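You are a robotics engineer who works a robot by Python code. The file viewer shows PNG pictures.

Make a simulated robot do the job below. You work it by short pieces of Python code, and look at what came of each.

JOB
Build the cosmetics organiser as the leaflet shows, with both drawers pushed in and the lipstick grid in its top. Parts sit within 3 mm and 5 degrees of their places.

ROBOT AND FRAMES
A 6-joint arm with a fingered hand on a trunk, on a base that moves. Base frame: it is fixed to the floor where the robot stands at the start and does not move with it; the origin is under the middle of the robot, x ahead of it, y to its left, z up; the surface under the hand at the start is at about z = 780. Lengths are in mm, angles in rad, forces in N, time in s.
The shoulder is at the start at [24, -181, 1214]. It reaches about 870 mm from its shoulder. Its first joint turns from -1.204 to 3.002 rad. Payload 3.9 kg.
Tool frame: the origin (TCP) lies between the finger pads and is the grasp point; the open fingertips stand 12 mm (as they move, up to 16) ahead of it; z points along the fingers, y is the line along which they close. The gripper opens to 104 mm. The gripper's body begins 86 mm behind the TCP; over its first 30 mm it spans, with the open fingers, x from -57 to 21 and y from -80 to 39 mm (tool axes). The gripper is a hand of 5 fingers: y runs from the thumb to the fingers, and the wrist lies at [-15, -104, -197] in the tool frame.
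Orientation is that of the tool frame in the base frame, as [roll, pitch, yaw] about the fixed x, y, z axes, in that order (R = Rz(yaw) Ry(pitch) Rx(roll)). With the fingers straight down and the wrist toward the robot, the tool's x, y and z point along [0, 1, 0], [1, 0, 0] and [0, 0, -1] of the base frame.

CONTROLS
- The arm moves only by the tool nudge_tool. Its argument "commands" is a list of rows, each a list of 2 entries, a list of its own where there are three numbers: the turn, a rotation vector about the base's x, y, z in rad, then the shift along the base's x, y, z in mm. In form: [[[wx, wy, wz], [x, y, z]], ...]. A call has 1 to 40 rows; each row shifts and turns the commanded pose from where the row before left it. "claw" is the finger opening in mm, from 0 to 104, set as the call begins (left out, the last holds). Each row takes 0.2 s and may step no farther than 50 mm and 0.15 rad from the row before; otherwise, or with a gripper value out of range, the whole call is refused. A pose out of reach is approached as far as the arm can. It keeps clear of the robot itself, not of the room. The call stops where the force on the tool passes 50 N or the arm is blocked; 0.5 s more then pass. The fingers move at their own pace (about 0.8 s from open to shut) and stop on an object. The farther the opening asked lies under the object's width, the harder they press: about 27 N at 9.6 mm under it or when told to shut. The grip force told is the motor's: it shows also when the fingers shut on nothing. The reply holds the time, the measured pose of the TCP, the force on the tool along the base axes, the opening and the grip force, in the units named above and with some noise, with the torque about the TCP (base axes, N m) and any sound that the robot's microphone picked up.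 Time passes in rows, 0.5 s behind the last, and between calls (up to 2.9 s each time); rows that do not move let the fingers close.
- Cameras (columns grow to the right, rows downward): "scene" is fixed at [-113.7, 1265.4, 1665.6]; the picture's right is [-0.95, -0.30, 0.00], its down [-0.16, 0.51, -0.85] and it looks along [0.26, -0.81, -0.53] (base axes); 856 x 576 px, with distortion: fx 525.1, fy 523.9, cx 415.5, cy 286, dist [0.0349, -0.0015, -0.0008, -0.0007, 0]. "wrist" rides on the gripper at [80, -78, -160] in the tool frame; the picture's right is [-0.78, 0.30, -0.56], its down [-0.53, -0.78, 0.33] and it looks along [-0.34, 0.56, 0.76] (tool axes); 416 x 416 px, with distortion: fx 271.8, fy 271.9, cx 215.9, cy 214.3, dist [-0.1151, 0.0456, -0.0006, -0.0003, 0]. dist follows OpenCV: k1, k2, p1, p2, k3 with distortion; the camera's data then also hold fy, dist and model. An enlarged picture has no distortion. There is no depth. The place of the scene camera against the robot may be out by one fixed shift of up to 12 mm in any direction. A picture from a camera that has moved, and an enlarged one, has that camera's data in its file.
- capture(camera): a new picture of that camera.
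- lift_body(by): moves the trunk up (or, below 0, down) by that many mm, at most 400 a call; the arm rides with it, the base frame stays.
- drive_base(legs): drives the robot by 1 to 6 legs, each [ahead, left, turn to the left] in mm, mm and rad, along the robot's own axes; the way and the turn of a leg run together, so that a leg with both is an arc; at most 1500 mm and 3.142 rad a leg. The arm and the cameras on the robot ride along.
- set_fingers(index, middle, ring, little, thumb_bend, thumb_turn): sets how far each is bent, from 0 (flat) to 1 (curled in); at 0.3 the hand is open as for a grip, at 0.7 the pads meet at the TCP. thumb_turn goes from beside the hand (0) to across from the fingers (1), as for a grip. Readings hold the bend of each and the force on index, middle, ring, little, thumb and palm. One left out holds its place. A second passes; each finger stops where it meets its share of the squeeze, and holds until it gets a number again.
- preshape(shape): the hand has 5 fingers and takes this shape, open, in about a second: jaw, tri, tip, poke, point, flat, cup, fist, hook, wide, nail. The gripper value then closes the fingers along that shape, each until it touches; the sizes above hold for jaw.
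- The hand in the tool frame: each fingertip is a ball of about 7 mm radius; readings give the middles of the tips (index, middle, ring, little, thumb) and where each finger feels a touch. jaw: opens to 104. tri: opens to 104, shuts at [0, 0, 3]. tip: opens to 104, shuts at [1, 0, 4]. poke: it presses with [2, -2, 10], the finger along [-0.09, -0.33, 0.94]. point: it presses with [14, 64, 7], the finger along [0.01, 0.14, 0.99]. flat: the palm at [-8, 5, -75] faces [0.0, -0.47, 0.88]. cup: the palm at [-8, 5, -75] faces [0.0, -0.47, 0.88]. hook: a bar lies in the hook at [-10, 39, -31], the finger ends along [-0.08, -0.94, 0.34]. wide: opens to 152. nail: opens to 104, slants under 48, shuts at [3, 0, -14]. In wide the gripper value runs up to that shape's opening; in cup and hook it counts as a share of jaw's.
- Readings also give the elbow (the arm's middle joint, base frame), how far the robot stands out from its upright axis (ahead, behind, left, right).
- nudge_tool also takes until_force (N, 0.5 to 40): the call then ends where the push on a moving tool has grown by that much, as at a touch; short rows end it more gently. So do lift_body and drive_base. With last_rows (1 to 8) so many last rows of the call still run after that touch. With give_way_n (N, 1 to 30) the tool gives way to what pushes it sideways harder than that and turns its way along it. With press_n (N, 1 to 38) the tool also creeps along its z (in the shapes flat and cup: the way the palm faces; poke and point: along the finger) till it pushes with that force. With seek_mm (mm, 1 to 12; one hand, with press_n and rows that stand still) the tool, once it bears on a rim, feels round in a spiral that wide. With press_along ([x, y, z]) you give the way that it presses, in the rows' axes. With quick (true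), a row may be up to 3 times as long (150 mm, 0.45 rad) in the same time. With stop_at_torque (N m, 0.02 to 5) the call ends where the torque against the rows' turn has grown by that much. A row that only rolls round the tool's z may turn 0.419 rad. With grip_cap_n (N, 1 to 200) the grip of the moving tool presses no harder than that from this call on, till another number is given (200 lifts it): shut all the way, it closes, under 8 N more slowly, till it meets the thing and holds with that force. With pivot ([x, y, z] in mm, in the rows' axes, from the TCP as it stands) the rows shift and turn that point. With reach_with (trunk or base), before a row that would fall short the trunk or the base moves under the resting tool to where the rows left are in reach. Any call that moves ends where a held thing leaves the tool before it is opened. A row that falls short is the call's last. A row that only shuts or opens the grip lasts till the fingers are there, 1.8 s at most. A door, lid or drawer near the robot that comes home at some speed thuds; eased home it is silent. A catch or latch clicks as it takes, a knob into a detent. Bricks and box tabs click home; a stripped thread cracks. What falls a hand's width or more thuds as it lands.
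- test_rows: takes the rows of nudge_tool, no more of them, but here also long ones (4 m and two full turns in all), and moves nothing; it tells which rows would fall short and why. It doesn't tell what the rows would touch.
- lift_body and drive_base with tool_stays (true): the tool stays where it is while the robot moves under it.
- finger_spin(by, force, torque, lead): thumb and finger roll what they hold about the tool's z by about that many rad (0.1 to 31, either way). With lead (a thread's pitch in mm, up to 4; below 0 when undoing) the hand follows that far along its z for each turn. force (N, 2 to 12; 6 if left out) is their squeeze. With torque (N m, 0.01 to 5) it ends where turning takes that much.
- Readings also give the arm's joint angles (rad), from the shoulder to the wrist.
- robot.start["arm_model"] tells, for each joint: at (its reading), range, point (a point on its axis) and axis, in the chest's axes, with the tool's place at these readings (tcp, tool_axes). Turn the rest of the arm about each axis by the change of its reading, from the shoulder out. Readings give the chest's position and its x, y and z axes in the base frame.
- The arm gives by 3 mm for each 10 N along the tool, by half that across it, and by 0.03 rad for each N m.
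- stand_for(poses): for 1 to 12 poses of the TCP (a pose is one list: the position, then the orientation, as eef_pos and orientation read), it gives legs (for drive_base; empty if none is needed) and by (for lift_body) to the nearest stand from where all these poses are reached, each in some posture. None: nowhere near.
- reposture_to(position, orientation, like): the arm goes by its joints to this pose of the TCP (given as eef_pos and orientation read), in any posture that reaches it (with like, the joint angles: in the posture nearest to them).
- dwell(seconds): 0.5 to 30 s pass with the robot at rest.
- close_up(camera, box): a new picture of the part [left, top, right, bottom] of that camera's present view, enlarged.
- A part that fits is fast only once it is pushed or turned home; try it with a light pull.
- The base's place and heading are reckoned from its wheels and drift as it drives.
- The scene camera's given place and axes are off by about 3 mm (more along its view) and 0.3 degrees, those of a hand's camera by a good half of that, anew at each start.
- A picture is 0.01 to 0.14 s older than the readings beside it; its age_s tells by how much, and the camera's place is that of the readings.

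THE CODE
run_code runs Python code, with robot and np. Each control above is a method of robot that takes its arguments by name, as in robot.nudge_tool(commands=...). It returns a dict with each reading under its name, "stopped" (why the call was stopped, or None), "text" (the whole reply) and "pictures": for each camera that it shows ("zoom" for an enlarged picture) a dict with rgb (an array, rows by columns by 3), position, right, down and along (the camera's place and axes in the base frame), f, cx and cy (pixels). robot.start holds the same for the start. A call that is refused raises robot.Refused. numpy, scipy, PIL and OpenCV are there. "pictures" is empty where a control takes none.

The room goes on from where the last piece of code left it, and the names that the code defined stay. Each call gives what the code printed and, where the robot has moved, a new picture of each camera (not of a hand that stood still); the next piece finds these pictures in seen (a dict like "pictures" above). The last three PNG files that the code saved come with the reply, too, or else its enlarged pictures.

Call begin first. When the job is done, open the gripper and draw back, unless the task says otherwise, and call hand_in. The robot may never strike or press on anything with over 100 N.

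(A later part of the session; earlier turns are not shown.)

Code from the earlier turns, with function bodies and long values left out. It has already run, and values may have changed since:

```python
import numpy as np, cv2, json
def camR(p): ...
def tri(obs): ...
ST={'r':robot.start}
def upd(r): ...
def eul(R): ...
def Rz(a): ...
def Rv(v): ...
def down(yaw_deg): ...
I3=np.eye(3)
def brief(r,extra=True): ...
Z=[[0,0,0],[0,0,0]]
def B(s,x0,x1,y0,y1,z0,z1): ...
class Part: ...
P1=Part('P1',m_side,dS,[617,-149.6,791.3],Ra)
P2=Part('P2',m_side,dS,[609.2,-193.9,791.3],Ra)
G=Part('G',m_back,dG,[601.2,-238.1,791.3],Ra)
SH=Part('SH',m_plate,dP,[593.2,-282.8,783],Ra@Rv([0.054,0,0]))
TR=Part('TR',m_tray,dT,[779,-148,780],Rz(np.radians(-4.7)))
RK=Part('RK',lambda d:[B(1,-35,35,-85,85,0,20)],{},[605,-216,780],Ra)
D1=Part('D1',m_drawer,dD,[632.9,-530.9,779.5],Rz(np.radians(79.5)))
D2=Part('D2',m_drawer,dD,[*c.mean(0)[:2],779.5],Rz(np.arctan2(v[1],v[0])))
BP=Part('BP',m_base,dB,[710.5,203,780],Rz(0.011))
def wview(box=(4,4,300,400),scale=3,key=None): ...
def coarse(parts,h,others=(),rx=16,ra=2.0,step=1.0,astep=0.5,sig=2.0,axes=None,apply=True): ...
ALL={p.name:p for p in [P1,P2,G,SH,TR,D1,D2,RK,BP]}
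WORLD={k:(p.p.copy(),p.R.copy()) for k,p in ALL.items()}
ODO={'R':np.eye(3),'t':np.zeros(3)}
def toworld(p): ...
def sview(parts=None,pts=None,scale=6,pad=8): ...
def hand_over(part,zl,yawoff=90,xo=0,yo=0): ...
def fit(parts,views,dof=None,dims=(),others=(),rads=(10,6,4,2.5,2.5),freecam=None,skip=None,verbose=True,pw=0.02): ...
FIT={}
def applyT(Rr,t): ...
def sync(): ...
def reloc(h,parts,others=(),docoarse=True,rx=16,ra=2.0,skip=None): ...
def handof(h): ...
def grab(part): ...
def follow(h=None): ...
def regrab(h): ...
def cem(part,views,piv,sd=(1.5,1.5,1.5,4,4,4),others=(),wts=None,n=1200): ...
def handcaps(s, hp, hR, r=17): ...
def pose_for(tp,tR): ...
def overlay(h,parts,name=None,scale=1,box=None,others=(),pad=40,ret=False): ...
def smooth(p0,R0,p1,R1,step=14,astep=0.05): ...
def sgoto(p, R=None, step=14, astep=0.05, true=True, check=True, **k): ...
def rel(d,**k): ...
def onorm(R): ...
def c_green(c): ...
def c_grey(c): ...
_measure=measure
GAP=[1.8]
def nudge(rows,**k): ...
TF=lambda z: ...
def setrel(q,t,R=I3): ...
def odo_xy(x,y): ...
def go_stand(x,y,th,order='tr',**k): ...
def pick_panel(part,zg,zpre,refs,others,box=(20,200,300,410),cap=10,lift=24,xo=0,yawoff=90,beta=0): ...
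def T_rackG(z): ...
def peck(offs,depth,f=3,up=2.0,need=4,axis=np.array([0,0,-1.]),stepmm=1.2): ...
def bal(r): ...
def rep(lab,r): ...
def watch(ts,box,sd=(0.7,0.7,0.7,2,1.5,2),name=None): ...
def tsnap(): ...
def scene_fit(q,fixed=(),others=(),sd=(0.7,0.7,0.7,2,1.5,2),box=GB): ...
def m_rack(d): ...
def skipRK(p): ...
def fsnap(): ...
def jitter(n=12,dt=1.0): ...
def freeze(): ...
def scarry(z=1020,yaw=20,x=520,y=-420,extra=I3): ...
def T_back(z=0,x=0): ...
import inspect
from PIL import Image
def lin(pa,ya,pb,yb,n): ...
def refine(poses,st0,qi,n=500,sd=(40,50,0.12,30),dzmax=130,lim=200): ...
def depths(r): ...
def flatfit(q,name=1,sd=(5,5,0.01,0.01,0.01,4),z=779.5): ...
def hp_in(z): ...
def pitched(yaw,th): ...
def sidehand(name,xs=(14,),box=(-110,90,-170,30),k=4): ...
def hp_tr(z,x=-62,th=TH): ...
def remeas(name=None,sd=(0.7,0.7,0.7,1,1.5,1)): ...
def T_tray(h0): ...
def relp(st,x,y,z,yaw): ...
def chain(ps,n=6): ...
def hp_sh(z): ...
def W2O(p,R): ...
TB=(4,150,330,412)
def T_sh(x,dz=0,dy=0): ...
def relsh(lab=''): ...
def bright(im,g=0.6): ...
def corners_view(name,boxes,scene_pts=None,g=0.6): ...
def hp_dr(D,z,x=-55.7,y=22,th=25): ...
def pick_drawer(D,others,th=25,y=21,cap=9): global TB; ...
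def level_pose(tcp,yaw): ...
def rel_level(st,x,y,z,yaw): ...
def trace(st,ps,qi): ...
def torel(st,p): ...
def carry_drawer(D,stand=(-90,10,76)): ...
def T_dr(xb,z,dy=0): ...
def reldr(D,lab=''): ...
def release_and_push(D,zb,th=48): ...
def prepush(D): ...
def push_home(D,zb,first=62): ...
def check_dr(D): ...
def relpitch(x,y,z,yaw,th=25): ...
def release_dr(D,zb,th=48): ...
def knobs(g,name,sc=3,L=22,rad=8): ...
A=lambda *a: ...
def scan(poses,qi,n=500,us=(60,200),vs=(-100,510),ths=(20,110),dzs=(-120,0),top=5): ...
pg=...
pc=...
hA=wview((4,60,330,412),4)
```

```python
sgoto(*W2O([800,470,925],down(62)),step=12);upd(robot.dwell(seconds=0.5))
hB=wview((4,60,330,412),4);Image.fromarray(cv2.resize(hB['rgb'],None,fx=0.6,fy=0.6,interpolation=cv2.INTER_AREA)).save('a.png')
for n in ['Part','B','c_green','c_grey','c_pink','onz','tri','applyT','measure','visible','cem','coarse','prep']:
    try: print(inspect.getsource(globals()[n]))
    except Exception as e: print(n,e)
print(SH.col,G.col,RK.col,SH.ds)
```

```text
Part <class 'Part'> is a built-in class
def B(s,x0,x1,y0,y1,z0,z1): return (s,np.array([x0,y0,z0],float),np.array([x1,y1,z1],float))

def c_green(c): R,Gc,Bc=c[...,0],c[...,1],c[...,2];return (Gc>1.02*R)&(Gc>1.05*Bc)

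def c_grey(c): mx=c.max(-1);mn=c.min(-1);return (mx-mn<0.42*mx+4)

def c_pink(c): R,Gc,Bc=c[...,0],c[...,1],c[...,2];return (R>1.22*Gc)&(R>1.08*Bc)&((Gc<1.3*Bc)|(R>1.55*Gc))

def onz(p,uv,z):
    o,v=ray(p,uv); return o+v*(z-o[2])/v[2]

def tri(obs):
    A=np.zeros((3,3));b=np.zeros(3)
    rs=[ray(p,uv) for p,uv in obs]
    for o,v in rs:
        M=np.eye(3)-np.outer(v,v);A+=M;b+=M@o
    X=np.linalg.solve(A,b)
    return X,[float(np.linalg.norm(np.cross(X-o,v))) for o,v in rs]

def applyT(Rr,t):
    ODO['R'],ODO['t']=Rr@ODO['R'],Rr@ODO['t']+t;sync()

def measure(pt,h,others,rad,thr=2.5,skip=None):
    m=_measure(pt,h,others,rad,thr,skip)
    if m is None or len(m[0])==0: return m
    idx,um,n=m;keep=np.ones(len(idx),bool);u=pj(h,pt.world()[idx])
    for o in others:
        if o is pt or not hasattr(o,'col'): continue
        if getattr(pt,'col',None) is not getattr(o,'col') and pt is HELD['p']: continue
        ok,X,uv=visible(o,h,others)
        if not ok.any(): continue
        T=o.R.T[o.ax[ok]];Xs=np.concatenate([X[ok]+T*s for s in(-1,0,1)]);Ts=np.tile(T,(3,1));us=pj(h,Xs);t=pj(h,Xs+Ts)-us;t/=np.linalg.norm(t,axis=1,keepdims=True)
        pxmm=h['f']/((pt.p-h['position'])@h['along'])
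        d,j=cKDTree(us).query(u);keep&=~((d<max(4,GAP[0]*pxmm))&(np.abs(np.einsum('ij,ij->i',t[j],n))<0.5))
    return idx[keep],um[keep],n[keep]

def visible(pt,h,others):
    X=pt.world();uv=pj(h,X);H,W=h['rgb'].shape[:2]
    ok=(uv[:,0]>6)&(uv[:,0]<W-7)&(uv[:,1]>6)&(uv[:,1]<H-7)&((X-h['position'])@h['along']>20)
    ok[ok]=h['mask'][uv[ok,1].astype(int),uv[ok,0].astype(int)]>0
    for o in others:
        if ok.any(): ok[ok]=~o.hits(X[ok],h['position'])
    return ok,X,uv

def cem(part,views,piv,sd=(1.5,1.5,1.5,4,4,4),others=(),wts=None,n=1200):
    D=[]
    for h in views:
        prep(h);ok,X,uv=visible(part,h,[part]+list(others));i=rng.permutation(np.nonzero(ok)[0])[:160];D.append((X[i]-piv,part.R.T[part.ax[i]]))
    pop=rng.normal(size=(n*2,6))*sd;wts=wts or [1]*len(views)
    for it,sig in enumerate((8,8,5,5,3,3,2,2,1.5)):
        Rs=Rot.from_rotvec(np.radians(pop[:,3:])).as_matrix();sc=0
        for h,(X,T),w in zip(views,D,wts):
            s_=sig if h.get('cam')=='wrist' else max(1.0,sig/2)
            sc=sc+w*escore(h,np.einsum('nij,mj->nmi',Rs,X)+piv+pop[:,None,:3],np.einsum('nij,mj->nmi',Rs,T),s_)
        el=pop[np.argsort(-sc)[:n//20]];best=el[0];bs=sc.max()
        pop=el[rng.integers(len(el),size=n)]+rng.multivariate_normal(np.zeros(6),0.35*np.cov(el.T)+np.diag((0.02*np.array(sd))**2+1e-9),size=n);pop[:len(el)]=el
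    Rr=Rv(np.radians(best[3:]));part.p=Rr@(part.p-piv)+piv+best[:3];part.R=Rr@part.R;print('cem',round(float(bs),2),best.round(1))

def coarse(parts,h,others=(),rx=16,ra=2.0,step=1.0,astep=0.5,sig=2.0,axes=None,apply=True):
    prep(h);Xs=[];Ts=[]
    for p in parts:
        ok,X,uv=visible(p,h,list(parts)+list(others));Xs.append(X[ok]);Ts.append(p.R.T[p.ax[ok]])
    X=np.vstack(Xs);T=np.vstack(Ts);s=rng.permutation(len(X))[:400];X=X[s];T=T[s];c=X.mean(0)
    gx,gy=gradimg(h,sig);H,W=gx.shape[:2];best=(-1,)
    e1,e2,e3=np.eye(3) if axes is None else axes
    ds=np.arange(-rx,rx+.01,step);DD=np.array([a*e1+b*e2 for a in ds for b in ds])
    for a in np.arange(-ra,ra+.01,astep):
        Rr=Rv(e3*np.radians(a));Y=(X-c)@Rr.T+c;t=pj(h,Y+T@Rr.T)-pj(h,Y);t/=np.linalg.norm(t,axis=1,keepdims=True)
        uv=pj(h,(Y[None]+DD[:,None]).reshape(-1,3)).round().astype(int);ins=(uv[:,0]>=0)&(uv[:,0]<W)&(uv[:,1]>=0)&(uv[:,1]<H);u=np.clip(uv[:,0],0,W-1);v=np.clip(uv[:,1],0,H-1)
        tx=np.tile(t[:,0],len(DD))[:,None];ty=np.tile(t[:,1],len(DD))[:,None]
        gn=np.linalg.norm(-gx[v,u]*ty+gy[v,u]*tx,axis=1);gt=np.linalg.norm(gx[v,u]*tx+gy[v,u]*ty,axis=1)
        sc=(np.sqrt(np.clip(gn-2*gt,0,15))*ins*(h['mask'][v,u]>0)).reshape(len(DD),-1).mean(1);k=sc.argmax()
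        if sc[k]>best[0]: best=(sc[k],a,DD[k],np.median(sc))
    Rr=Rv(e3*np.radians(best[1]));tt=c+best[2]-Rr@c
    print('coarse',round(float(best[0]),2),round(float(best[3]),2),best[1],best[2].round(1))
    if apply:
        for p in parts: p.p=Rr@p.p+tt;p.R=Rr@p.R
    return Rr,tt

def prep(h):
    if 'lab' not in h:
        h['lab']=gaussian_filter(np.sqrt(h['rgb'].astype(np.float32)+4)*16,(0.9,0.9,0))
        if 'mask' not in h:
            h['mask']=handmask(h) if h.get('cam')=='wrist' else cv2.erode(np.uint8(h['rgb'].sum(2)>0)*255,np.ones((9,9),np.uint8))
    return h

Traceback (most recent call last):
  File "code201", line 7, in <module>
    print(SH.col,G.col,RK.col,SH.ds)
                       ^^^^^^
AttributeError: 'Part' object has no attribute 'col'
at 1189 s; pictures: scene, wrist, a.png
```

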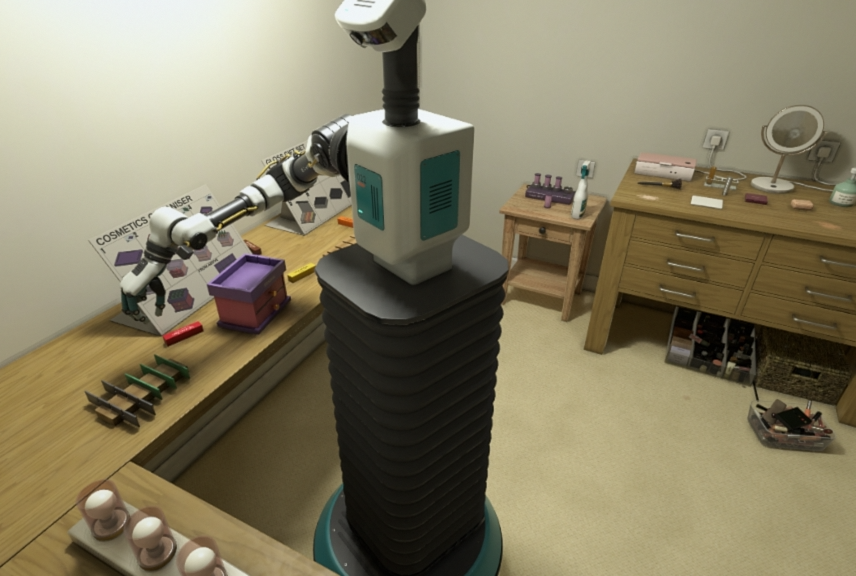

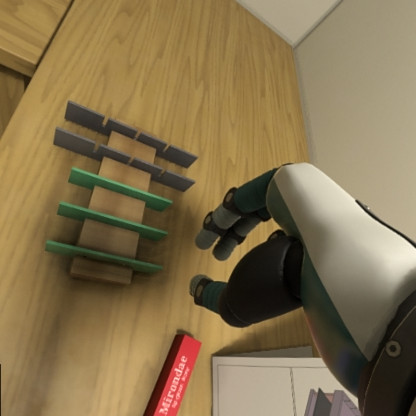

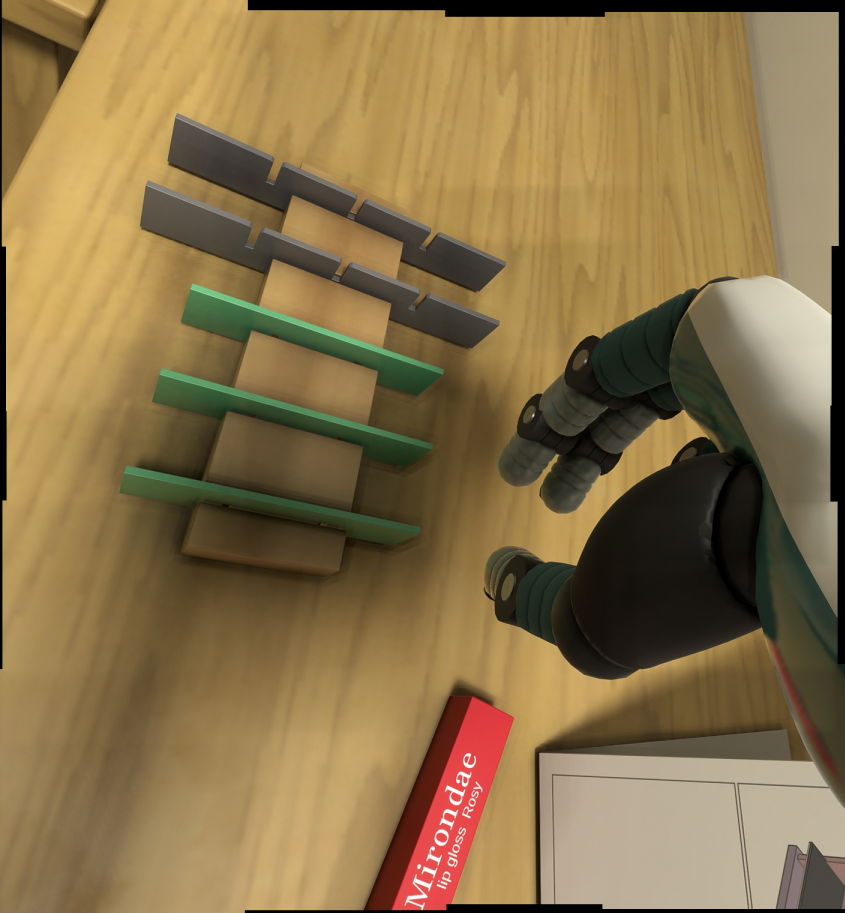

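```python
obs={'L1tl':((413,490),(177,115)),'L1bl':((388,545),(168,160)),'L2tl':((320,600),(148,182)),'L2bl':((300,650),(140,227)),
'C1tl':((328,794),(192,286)),'C1tr':((733,1015),(443,371)),'C1bl':((305,830),(181,321)),'C2tl':((212,952),(160,371)),'C2tr':((667,1168),(432,447)),
'C3tl':((70,1143),(126,469)),'C3tr':((589,1352),(420,529)),'Rl':((137,1296),(181,552)),'Rr':((410,1399),(339,573)),'L1s1':((551,580),(272,157)),'L1s1b':((568,592),(283,163)),'L1s1d':((535,608),(266,180))}
P={}
for k,(a,b) in obs.items():
    X,e=tri([(hA,np.array(a,float)),(hB,np.array(b)/0.6)]);P[k]=X;print(k,X.round(1),np.round(e,1))
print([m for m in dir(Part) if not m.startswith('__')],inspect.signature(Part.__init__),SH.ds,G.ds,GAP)
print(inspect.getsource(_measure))
```

```text
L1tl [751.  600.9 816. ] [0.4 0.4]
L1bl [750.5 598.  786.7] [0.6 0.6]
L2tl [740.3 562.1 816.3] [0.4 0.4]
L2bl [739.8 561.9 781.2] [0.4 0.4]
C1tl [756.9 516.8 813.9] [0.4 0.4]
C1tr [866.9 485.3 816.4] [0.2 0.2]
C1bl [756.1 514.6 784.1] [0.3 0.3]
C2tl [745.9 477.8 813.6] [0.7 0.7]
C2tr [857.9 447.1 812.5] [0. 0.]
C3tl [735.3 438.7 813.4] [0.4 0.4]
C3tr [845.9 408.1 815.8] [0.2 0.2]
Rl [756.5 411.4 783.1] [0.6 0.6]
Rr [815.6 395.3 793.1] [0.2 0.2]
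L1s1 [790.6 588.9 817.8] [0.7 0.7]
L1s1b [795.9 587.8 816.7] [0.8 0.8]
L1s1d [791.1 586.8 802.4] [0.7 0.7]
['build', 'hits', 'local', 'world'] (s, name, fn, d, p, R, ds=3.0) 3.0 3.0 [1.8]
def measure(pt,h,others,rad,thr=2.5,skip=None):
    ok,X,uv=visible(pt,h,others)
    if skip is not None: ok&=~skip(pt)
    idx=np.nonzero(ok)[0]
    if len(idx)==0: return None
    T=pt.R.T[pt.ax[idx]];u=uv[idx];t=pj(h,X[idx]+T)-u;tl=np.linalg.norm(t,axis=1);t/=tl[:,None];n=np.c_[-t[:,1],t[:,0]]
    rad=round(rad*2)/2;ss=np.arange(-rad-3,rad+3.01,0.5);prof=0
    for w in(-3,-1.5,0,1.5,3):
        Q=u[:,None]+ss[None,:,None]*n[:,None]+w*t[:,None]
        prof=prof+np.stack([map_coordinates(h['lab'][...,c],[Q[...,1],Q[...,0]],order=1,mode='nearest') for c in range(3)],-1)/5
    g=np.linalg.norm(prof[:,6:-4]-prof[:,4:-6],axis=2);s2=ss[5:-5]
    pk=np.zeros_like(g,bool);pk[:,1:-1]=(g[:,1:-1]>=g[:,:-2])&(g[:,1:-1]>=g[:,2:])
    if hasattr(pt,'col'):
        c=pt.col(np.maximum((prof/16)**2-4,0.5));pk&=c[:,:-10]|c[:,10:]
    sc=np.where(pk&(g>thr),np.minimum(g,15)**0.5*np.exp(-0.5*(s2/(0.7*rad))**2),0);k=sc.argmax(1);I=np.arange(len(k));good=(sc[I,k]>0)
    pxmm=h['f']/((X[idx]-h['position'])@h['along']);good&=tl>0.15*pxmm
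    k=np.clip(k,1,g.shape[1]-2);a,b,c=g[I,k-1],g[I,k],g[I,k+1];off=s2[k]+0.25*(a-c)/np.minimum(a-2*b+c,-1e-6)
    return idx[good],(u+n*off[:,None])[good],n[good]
at 1189 s; pictures: none, as the robot has not moved
```

```python
def m_long(d):
    bs=[B(1,-d['L']/2,d['L']/2,-d['t']/2,d['t']/2,0,d['H'])]
    for x in(-d['sp'],0,d['sp']): bs.append(B(-1,x-d['sw']/2,x+d['sw']/2,-9,9,d['H']-d['sd'],d['H']+9))
    return bs
def m_cross(d):
    bs=[B(1,-d['L']/2,d['L']/2,-d['t']/2,d['t']/2,0,d['H'])]
    for x in(-d['sp'],d['sp']): bs.append(B(-1,x-d['sw']/2,x+d['sw']/2,-9,9,-9,d['sd']))
    return bs
def m_rack2(d):
    bs=[B(1,-d['a'],d['a'],-d['b'],d['b'],0,d['H'])]
    for y in(-80,-40,0,40,80): bs.append(B(-1,-99,99,y-2,y+2,5,99))
    return bs
dL=dict(L=171.,t=3.,H=29.,sp=41.,sw=4.6,sd=14.5);dC=dict(L=115.,t=3.,H=29.,sp=19.5,sw=4.6,sd=14.5);dR=dict(a=30.,b=100.,H=17.)
Ry_=Rz(np.radians(-15.5));ex=Ry_[:,0]
def mk(name,fn,d,tl,col):
    p=np.array([tl[0],tl[1],785.3])+ex*d['L']/2;q=Part(name,fn,d,p,Ry_.copy(),ds=2.0);q.col=col;return q
L1=mk('L1',m_long,dL,P['L1tl'],c_grey);L2=mk('L2',m_long,dL,P['L2tl'],c_grey)
C1=mk('C1',m_cross,dC,P['C1tl'],c_green);C2=mk('C2',m_cross,dC,P['C2tl'],c_green);C3=mk('C3',m_cross,dC,P['C3tl'],c_green)
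R2=Part('R2',m_rack2,dR,np.array([C1.p[0],C1.p[1],780.]),Ry_.copy())
STR=[L1,L2,C1,C2,C3]
for q in STR: print(q.name,(R2.R.T@(q.p-R2.p)).round(1))
vs=fit(STR,[hA,hB],dof={q.name:'xyzab' for q in STR},others=[R2],freecam=[None,(1,1)],rads=(10,8,6,4))
overlay(vs[0],STR+[R2],'a.png',1);overlay(vs[1],STR+[R2],'b.png',1)
```

```text
L1 [-0.1 79.4  5.3]
L2 [-0.  39.3  5.3]
C1 [0.  0.  5.3]
C2 [ -0.1 -40.5   5.3]
C3 [  0.1 -81.    5.3]
fit n 2272 med 0.26 inl 0.81
   L1 [832.91 576.54 785.76] rpy [ -3.88  -0.02 -15.5 ] sd [0.06 0.11 0.19 0.24 0.1 ]
   L2 [822.45 538.46 785.82] rpy [ -2.2   -0.05 -15.5 ] sd [0.05 0.07 0.16 0.19 0.1 ]
   C1 [811.94 500.1  785.7 ] rpy [ -1.37  -0.1  -15.5 ] sd [0.05 0.06 0.17 0.19 0.14]
   C2 [801.22 461.17 785.66] rpy [ -1.59  -0.15 -15.5 ] sd [0.06 0.07 0.16 0.23 0.17]
   C3 [790.8  423.14 785.75] rpy [ -0.07  -0.32 -15.5 ] sd [0.08 0.03 0.17 0.13 0.25]
   cam 1 [ 0.65  0.03 -1.16  0.72 -0.43 -0.15]
at 1189 s; pictures: a.png, b.png
```

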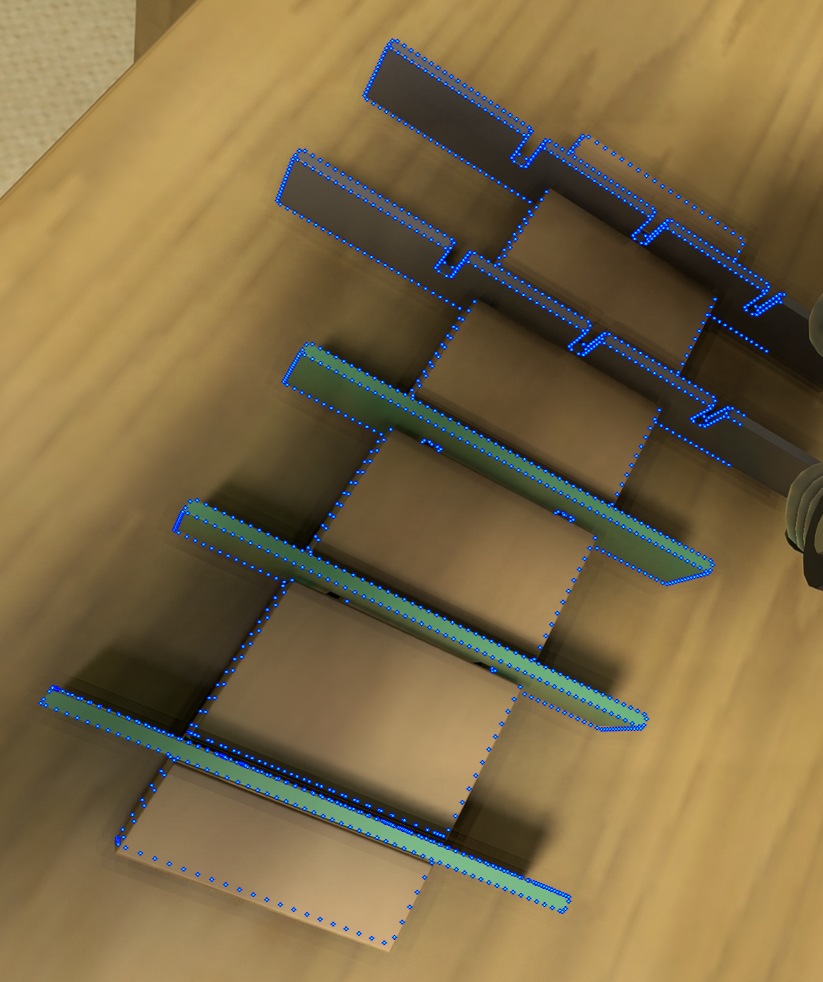

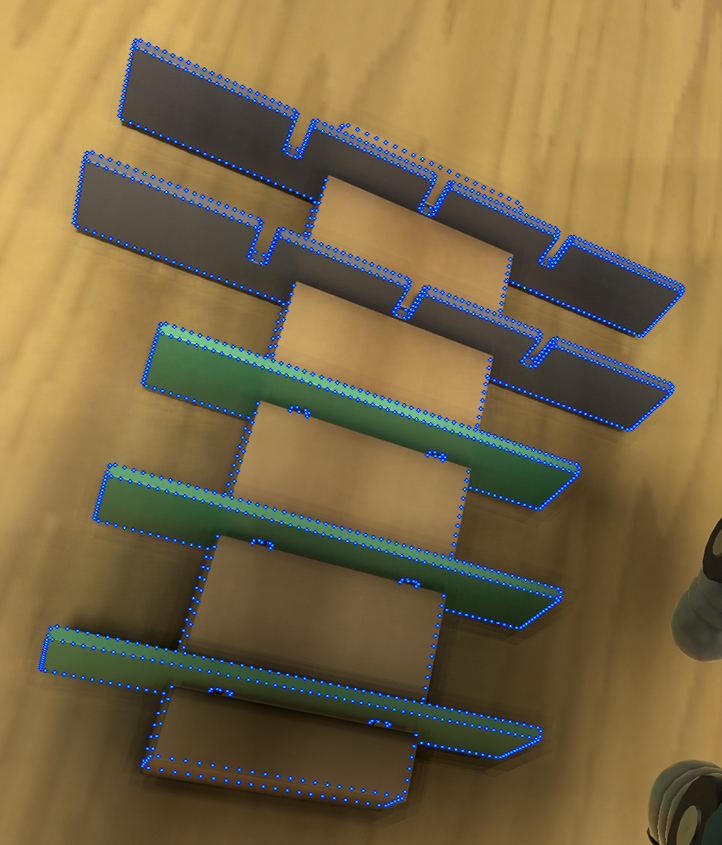

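```python
s=sview(STR+[R2],pad=14)
Rr,t=coarse(STR+[R2],s,rx=16,ra=1.5,step=1,astep=0.5,sig=1.5,apply=False)
# parts appear moved by (Rr,t) in the scene view -> the world frame is off by the inverse
applyT(Rr.T,-Rr.T@t)
s=sview(STR+[R2],pad=14)
dims=[(dL,k) for k in('L','H','t','sp','sw','sd')]+[(dC,k) for k in('L','H','t')]+[(dR,k) for k in('a','b','H')]
dof={q.name:'xyzabc' for q in STR};dof['R2']='xyc'
vs=fit(STR+[R2],[hA,hB,s],dof=dof,dims=dims,freecam=[None,(1,1),(4,0.5)],rads=(6,4,3,2.5))
g=vs[2];Rr=onorm(camR(g).T@camR(s));t=g['position']-Rr@s['position'];applyT(Rr,t)
for q in STR+[R2]: ALL[q.name]=q;toworld(q);print(q.name,WORLD[q.name][0].round(1),np.degrees(eul(WORLD[q.name][1])).round(2))
overlay(vs[1],STR+[R2],'a.png',1.3);overlay(vs[2],STR+[R2],'b.png',1.5)
```

```text
coarse 2.39 0.77 0.0 [ 9. -9.  0.]
fit n 4137 med 0.13 inl 0.92
   L1 [833.65 578.37 782.95] rpy [  0.03  -0.05 -15.54] sd [0.05 0.06 0.12 0.13 0.07 0.04]
   L2 [822.91 539.57 782.94] rpy [  0.06  -0.09 -15.52] sd [0.04 0.05 0.12 0.13 0.08 0.04]
   C1 [812.15 500.8  782.84] rpy [  0.11  -0.11 -15.51] sd [0.05 0.04 0.13 0.14 0.11 0.05]
   C2 [801.41 462.01 782.78] rpy [  0.13  -0.1  -15.5 ] sd [0.06 0.04 0.13 0.14 0.13 0.04]
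   C3 [790.69 423.18 782.79] rpy [ -0.01  -0.12 -15.48] sd [0.07 0.03 0.14 0.11 0.14 0.04]
   R2 [812.39 500.94 780.  ] rpy [  0.    0.  -15.5] sd [0.03 0.03 0.04]
   [('L', 171.59), ('H', 31.72), ('t', 3.0), ('sp', 41.22), ('sw', 3.89), ('sd', 16.34), ('L', 115.15), ('H', 31.83), ('t', 2.98), ('a', 30.05), ('b', 100.65), ('H', 18.17)]
   cam 1 [ 0.53  0.23 -1.   -0.09 -0.27 -0.49]
   cam 2 [-1.82  1.26  1.35 -0.11  0.05  0.34]
L1 [798.6 644.4 777.9] [ -0.16  -0.07 -11.24]
L2 [790.8 604.9 778. ] [ -0.12  -0.11 -11.22]
C1 [783.  565.4 778. ] [ -0.07  -0.13 -11.21]
C2 [775.2 525.9 778.1] [ -0.06  -0.12 -11.2 ]
C3 [767.4 486.4 778.2] [ -0.2   -0.14 -11.18]
R2 [783.2 565.6 775.2] [ -0.19  -0.02 -11.2 ]
at 1189 s; pictures: a.png, b.png
```

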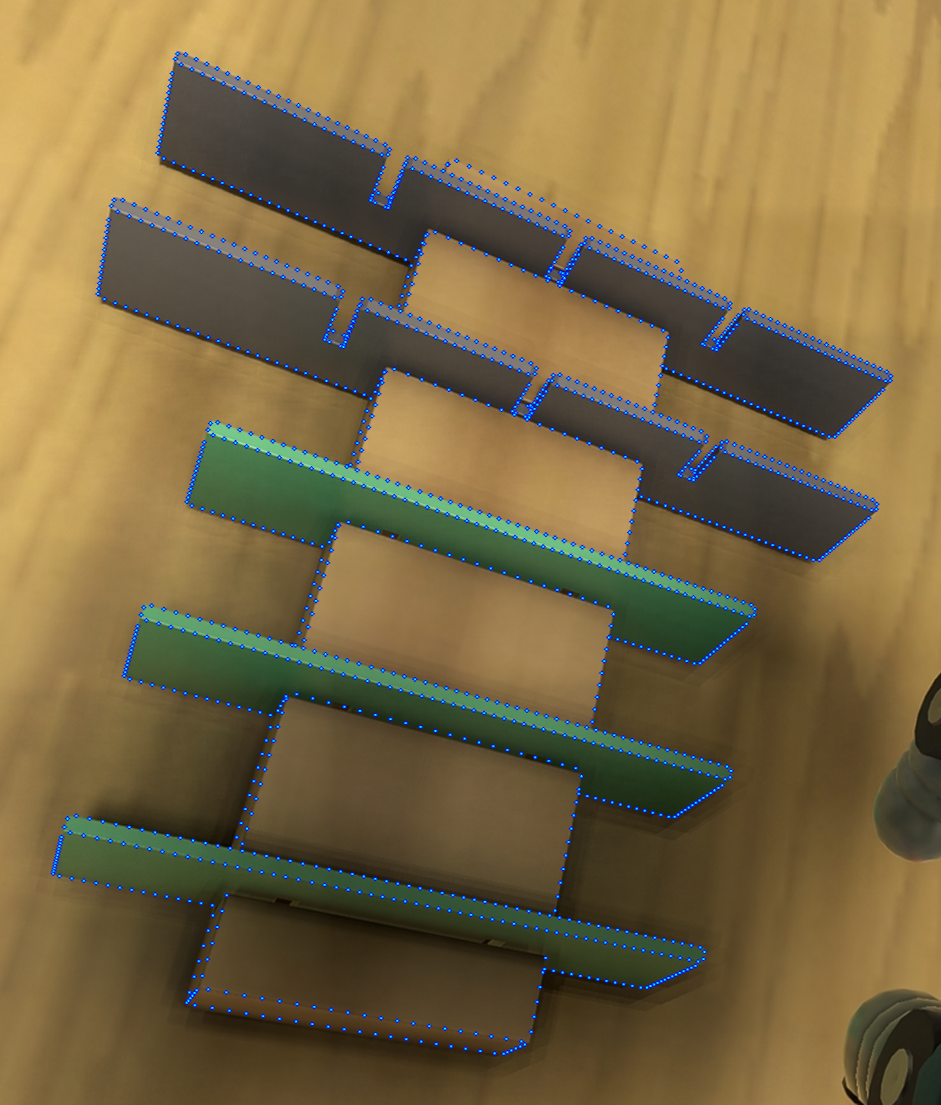

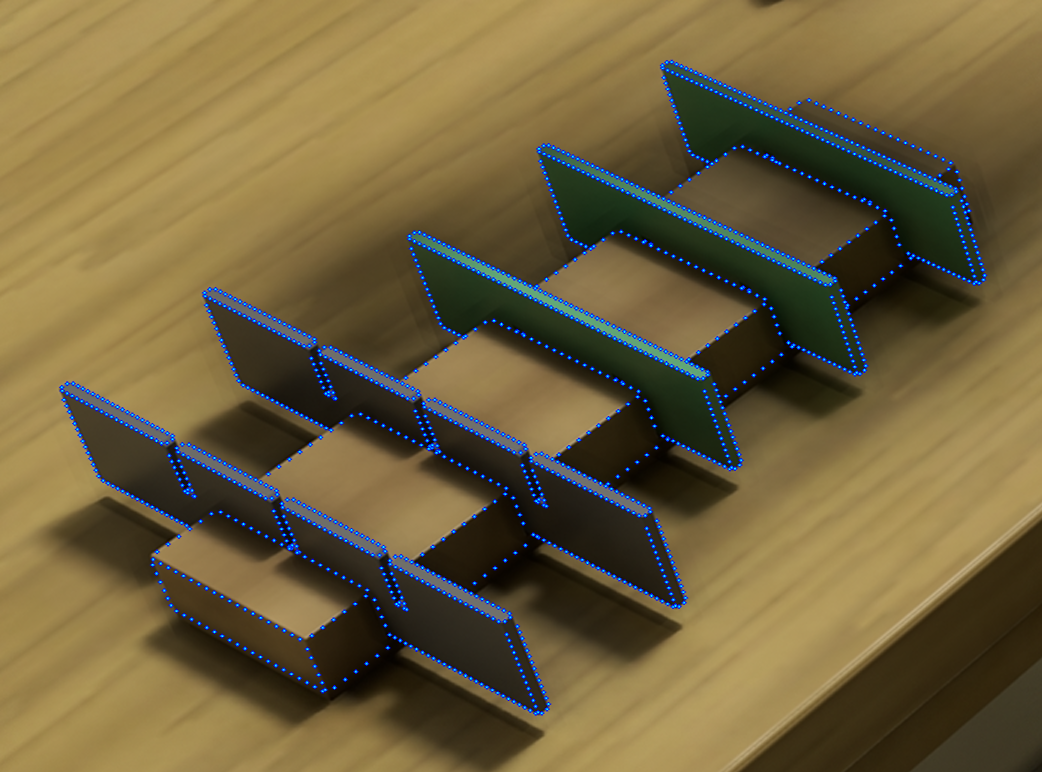

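```python
k=0.9928
for d in (dL,dC):
    for key in ('L','H','sp'): d[key]=float(d[key]*k)
dC['sp']=19.4;dC['sw']=3.9;dC['sd']=16.2;dR.update(a=30.,b=100.,H=20.)
c=hA['position'];keep={}
for q in STR+[R2]:
    q.p=c+(q.p-c)*k;q.build() if False else None;keep[q.name]=(q.p.copy(),q.R.copy());WORLD.pop(q.name)
R2.p[2]=780
# undo the tilt and height I let into the odometry
yaw=eul(ODO['R'])[2];cW=ODO['R'].T@(R2.p-ODO['t']);ODO['R']=Rz(yaw);ODO['t']=np.r_[(R2.p-Rz(yaw)@cW)[:2],0];sync()
s=sview(STR+[R2],pad=14);Rr,t=coarse(STR+[R2],s,rx=12,ra=0.6,step=0.7,astep=0.3,sig=1.5,apply=False);applyT(Rr.T,-Rr.T@t)
s=sview(STR+[R2],pad=14)
dims=[(dL,k_) for k_ in('L','H','sp')]+[(dC,k_) for k_ in('L','H')]+[(dR,k_) for k_ in('a','b','H')]
dof={q.name:'xyzabc' for q in STR};dof['R2']='xyc'
vs=fit(STR+[R2],[hA,hB,s],dof=dof,dims=dims,freecam=[(0.7,0.7),(1,1),(3,3,0.3,0.3,0.3,0.5)],rads=(6,4,3,2.5))
g=vs[2];Rr=onorm(camR(g).T@camR(s));t=g['position']-Rr@s['position'];applyT(Rr,t)
for q in STR+[R2]: toworld(q);print(q.name,WORLD[q.name][0].round(1),np.degrees(eul(WORLD[q.name][1])).round(2))
print(dL,dC,TR.d,BP.p)
```

```text
coarse 2.91 0.65 0.0 [-6.4  6.9  0. ]
fit n 4178 med 0.13 inl 0.93
   L1 [832.62 576.91 786.3 ] rpy [ -0.07  -0.06 -15.55] sd [0.3  0.3  0.13 0.13 0.07 0.04]
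   L2 [821.98 538.45 786.31] rpy [ -0.01  -0.08 -15.53] sd [0.3  0.3  0.13 0.13 0.08 0.04]
   C1 [811.28 499.99 786.3 ] rpy [  0.02  -0.11 -15.52] sd [0.3  0.3  0.13 0.14 0.11 0.05]
   C2 [800.62 461.53 786.29] rpy [  0.06  -0.09 -15.5 ] sd [0.3  0.3  0.14 0.14 0.13 0.05]
   C3 [790.01 423.05 786.39] rpy [ -0.01  -0.11 -15.49] sd [0.3  0.29 0.14 0.1  0.14 0.04]
   R2 [811.52 499.81 780.  ] rpy [  0.     0.   -15.51] sd [0.3  0.29 0.04]
   [('L', 170.12), ('H', 31.37), ('sp', 40.87), ('L', 114.11), ('H', 31.41), ('a', 29.8), ('b', 99.56), ('H', 21.13)]
   cam 0 [-0.26 -0.23  0.71 -0.06  0.05 -0.13]
   cam 1 [ 0.5   0.61 -0.29 -0.11 -0.15 -0.51]
   cam 2 [ 0.31 -1.19  0.02  0.01 -0.01  0.17]
L1 [790.3 650.2 786.3] [ -0.07  -0.06 -11.26]
L2 [782.5 611.1 786.3] [ -0.01  -0.08 -11.24]
C1 [774.7 571.9 786.3] [  0.02  -0.11 -11.23]
C2 [767.  532.8 786.3] [  0.06  -0.09 -11.21]
C3 [759.3 493.6 786.4] [ -0.02  -0.11 -11.2 ]
R2 [775.  571.8 780. ] [ -0.     0.   -11.22]
{'L': np.float64(170.1238528736914), 't': np.float64(3.0036458926931684), 'H': np.float64(31.365000506106163), 'sp': np.float64(40.86624219478299), 'sw': np.float64(3.891238125554822), 'sd': np.float64(16.341373821614653)} {'L': np.float64(114.11292698288729), 't': np.float64(2.9834583481260344), 'H': np.float64(31.406002390354935), 'sp': 19.4, 'sw': 3.9, 'sd': 16.2} {'D': np.float64(132.0718955218458), 'W': np.float64(179.89037272428703), 'H': np.float64(34.102373217593296), 'w': np.float64(7.951684240794968), 'fl': np.float64(10.678442405696819), 'gw': np.float64(4.075283468811475), 'gs': np.float64(39.018773537303446), 'gd': np.float64(4.154659149538362)} [718.173 139.629 780.012]
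at 1189 s; pictures: 3473_zoom.png, 3474_zoom.png, 3475_zoom.png
```

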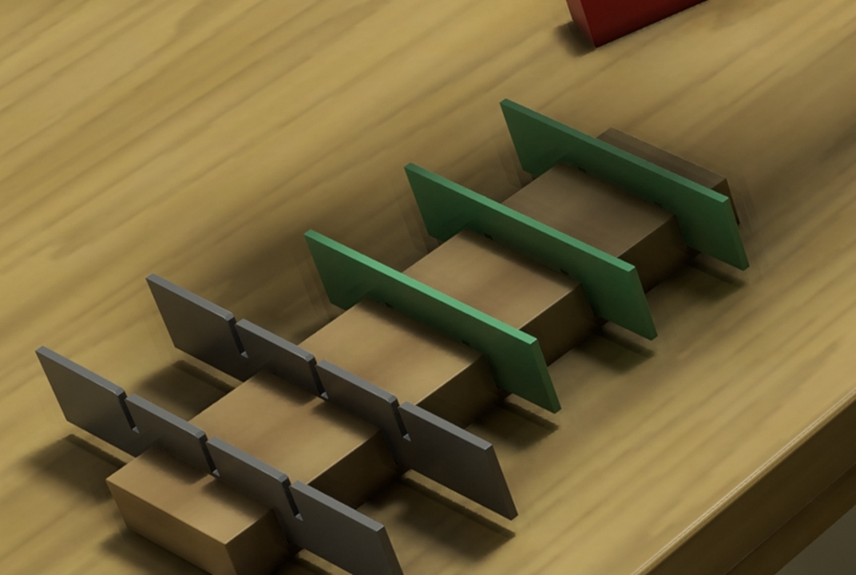

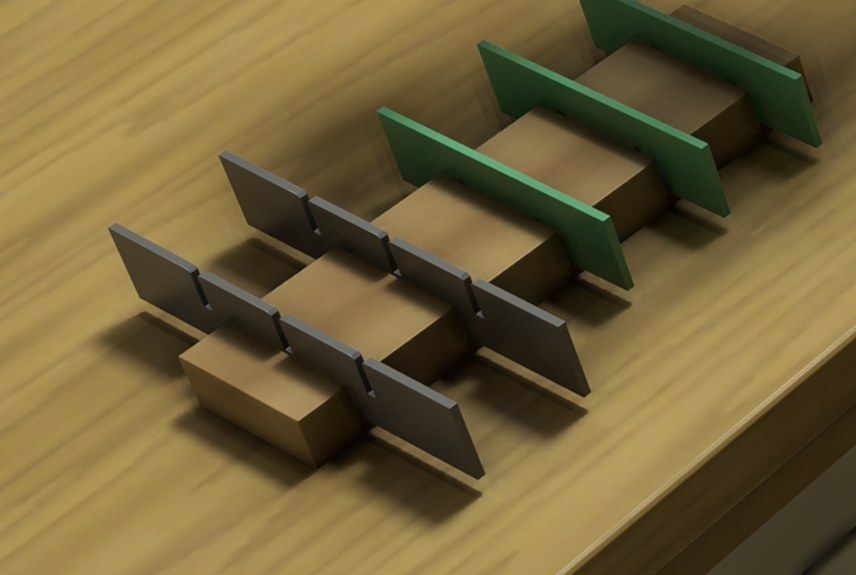

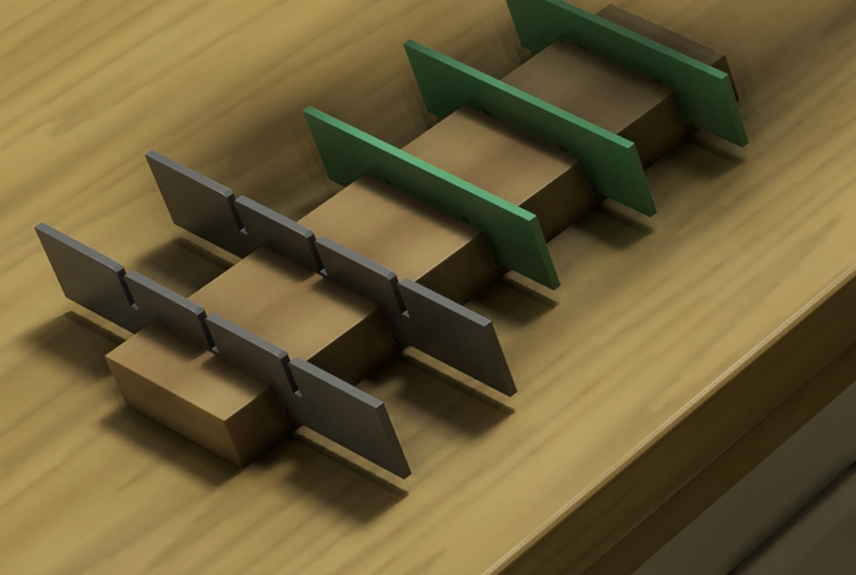

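```python
def pick_strip(q,cap=6,zt=28.4):
    global TB
    refs=[o for o in STR if o.name in WORLD and o.name not in PLACED]+[R2]
    r=nudge([Z]*2,claw=15)
    p,R=hand_over(q,62,90);sgoto(p,R,step=12);upd(robot.dwell(seconds=0.5))
    h=wview((4,120,300,412),4);Rr,t=coarse(refs,h,rx=4,ra=1,step=0.4,apply=False);applyT(Rr,t);reloc(h,refs,docoarse=False)
    p,R=hand_over(q,44,90);hp,hR=handof(h);nudge(smooth(hp,hR,p,R,5)+[Z]*2)
    h=wview((4,120,300,412),4);Rr,t=coarse(refs,h,rx=2.4,ra=0.5,step=0.3,apply=False);applyT(Rr,t);reloc(h,refs,docoarse=False);overlay(h,refs,'c.png',0.8)
    hp,hR=handof(h);p,R=hand_over(q,zt,90)
    r=nudge(smooth(hp,hR,p,R,3)+[Z],until_force=2.5);brief(r,False);rep('in',r)
    if r['stopped']: return False
    r=nudge([Z]*5,claw=0,grip_cap_n=cap);rep('shut',r);r=freeze();print(r.get('touch'),r['force']);grab(q)
    r=nudge(smooth(np.zeros(3),I3,[0,0,40],I3,4)+[Z]*2,until_force=4);rep('lift',r);print(r['stopped'],r.get('mean force'))
    TB=(30,150,330,400)
    h=wview(TB,4);follow(h);s=sview([q],pad=10);hp,hR=handof(h);handcaps(s,hp,hR);oth=[o for o in refs if o is not q]
    cem(q,[h,s],hp,sd=(0.7,0.7,0.7,2,2,2),others=oth,n=900)
    vs=fit([q],[h,s],others=oth,freecam=[None,(1.5,0.2)],rads=(4,3,2.5),verbose=False);print('inl %.2f'%FIT['inl'],end=' ');regrab(h)
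    overlay(h,[q],'a.png',1.2);overlay(vs[1],[q],'b.png',1.8);return True
PLACED=set()
pick_strip(L2)
```

```text
coarse 2.92 1.03 0.0 [-0.4 -0.4 -0. ]
fit n 722 med 0.25 inl 0.85
   cam 0 [-0.01 -0.35  0.03  1.22 -0.62 -0.84]
reloc: moved [-0.2  0.2 -0.2] L1 [832.  576.7 786.1] [ -0.15  -0.04 -15.5 ]
coarse 2.75 1.12 0.0 [ 0.9 -0.3  0. ]
fit n 673 med 0.28 inl 0.88
   cam 0 [ 0.09 -0.07  1.07 -0.99  1.15 -0.75]
reloc: moved [ 0.1  0.4 -0.9] L1 [833.  576.7 785.2] [ -0.07  -0.09 -15.46]
t 1198.5 pos [820.1 537.2 815.6] ori [179.9  -0.2 164.7] F [-0.1, 0.4, -0.5] M [0.0, -0.02, 0.03] gap 12.6 gf 0.0 stop None
in ff [0.0, 0.0, 0.0, 0.0, 0.0] y [13.7, 14.8, -7.8, -8.0, -15.6] z [3.6, 3.7] 3.2 bal 0.0 gap 12.6 [0.64, 0.64, 0.95, 0.96, 0.65, 1.0]
shut ff [3.7, 1.7, 0.0, 0.0, 4.4] y [5.3, 6.5, -6.5, -5.8, -5.4] z [3.8, 3.0] 2.3 bal 17.1 gap 0.0 [0.7, 0.71, 1.0, 1.0, 0.71, 1.0]
frozen ff [2.9, 1.7, 0.0, 0.1, 4.3] y [5.6, 6.5, -8.1, -6.0, -5.4] z [4.7, 3.0] 2.3 bal 4.5 gap 0.0 [0.68, 0.71, 1.0, 1.0, 0.71, 1.0]
[[9.1, 0.2, 4.8], [-8.8, 0.4, 3.1], None, None, [1.1, -3.1, 2.0]] [-0.2, 0.7, 0.0]
lift ff [2.6, 2.2, 0.0, 0.0, 4.8] y [5.6, 6.5, -8.9, -6.0, -4.7] z [4.7, 3.0] 1.9 bal 3.0 gap 0.0 [0.69, 0.7, 1.0, 1.0, 0.71, 1.0]
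None [0.11, 0.29, -0.14]
cem 4.13 [-0.1 -1.4 -0.4 -5.9  4.   2.6]
inl 0.92 in hand [ 0.16 -4.95 28.72] change [ 0.72 -5.62 -0.29] [ 7.04  2.58 -2.47]
at 1204 s; pictures: scene, wrist, c.png, a.png, b.png
```

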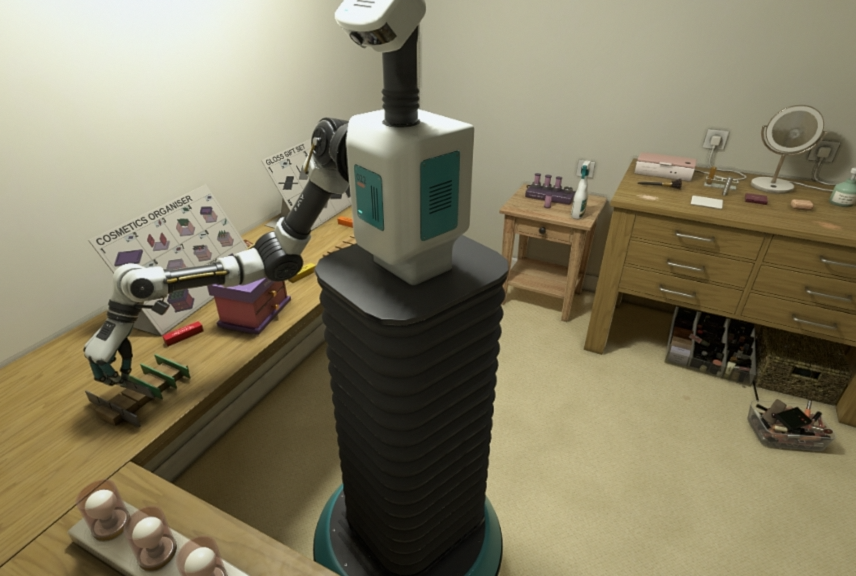

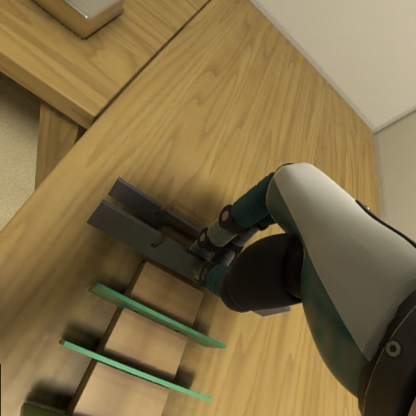

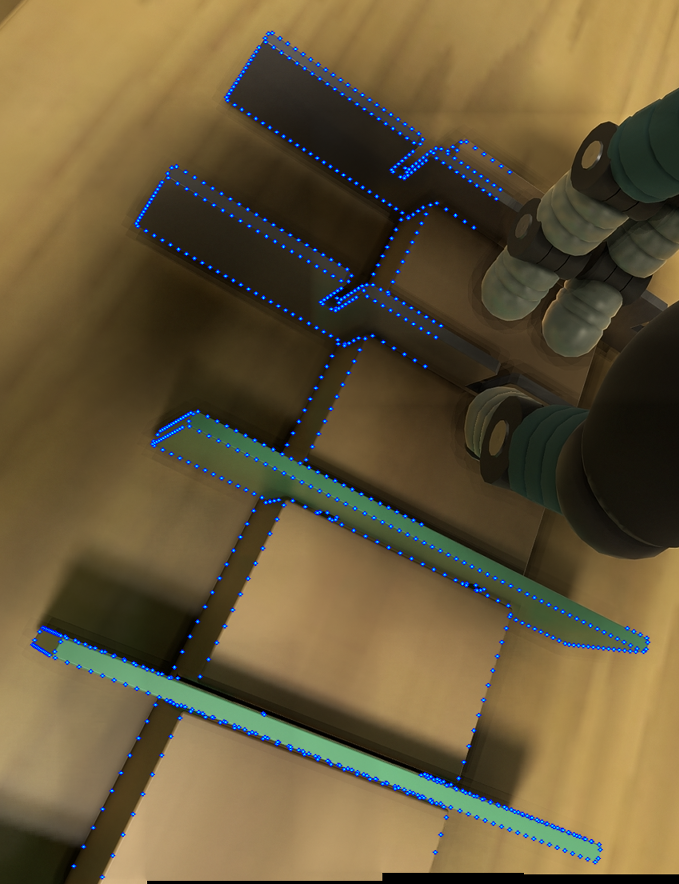

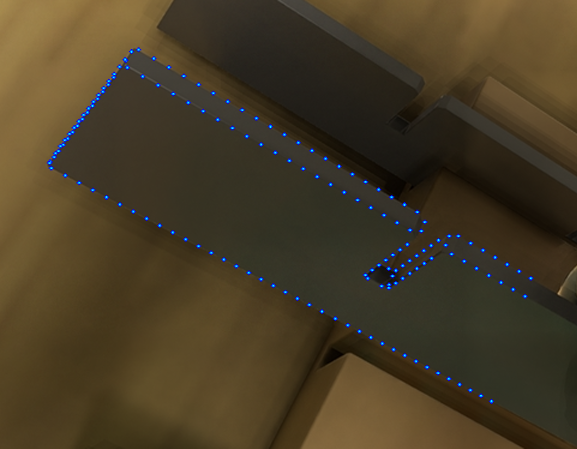

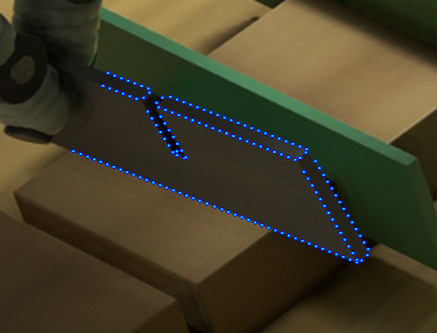

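```python
def T_long(x,h0,dy=0): return TR.p+TR.R@[x,dy,10.7+h0],TR.R@Rz(-np.pi/2)
def to_tray(q,stand,tfun,relyaw,order='tr'):
    rel(np.array([0,0,70.]),step=11)
    scarry(z=1005,yaw=relyaw,x=480,y=-400);rep('carry',ST['r'])
    go_stand(*stand,order,until_force=10);sync()
    p,R=pose_for(*tfun(65));sgoto(p,R,step=10,astep=0.05);upd(robot.dwell(seconds=0.5))
    h=wview((4,60,330,412),3);follow(h)
    fx=[TR,BP,P1,P2]+[ALL[n] for n in PLACED];reloc(h,fx,others=[q,G,SH,D1,D2],rx=20,ra=2);overlay(h,fx+[q],'c.png',1,others=[G,SH,D1,D2])
to_tray(L2,(60,400,25),lambda h0:T_long(19.5,h0),0)
print(np.degrees(eul(L2.R)))
```

```text
carry ff [2.6, 2.1, 0.1, 0.0, 4.8] y [5.6, 6.5, -8.9, -6.0, -4.7] z [4.7, 3.0] 1.9 bal 1.4 gap 0.0 [0.69, 0.7, 1.0, 1.0, 0.71, 1.0]
t 1216.9 pos [ 682.   182.2 1004.3] ori [-180.    -0.2  111.4] F [0.2, -0.5, -1.1] M [0.03, 0.0, -0.01] gap 0.0 gf 4.9 stop None
   q [0.168, 0.742, 0.0, 1.922, 0.656, -1.36, 0.244] base [90.0, 381.5, 0.376] ff [2.5, 2.2, 0.0, 0.0, 4.7, 0.1] chest [63.6, 363.8, 1326.2]
coarse 3.02 0.59 0.0 [-1.  4.  0.]
fit n 504 med 0.36 inl 0.82
   cam 0 [-0.75  0.57 -1.02 -0.93 -3.35 -4.28]
reloc: moved [-0.7  3.9  1.7] TR [718.4 143.1 885.1] [ 0.04  0.19 -3.98]
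[ -0.12   -0.093 -94.036]
at 1220 s; pictures: scene, wrist, c.png
```

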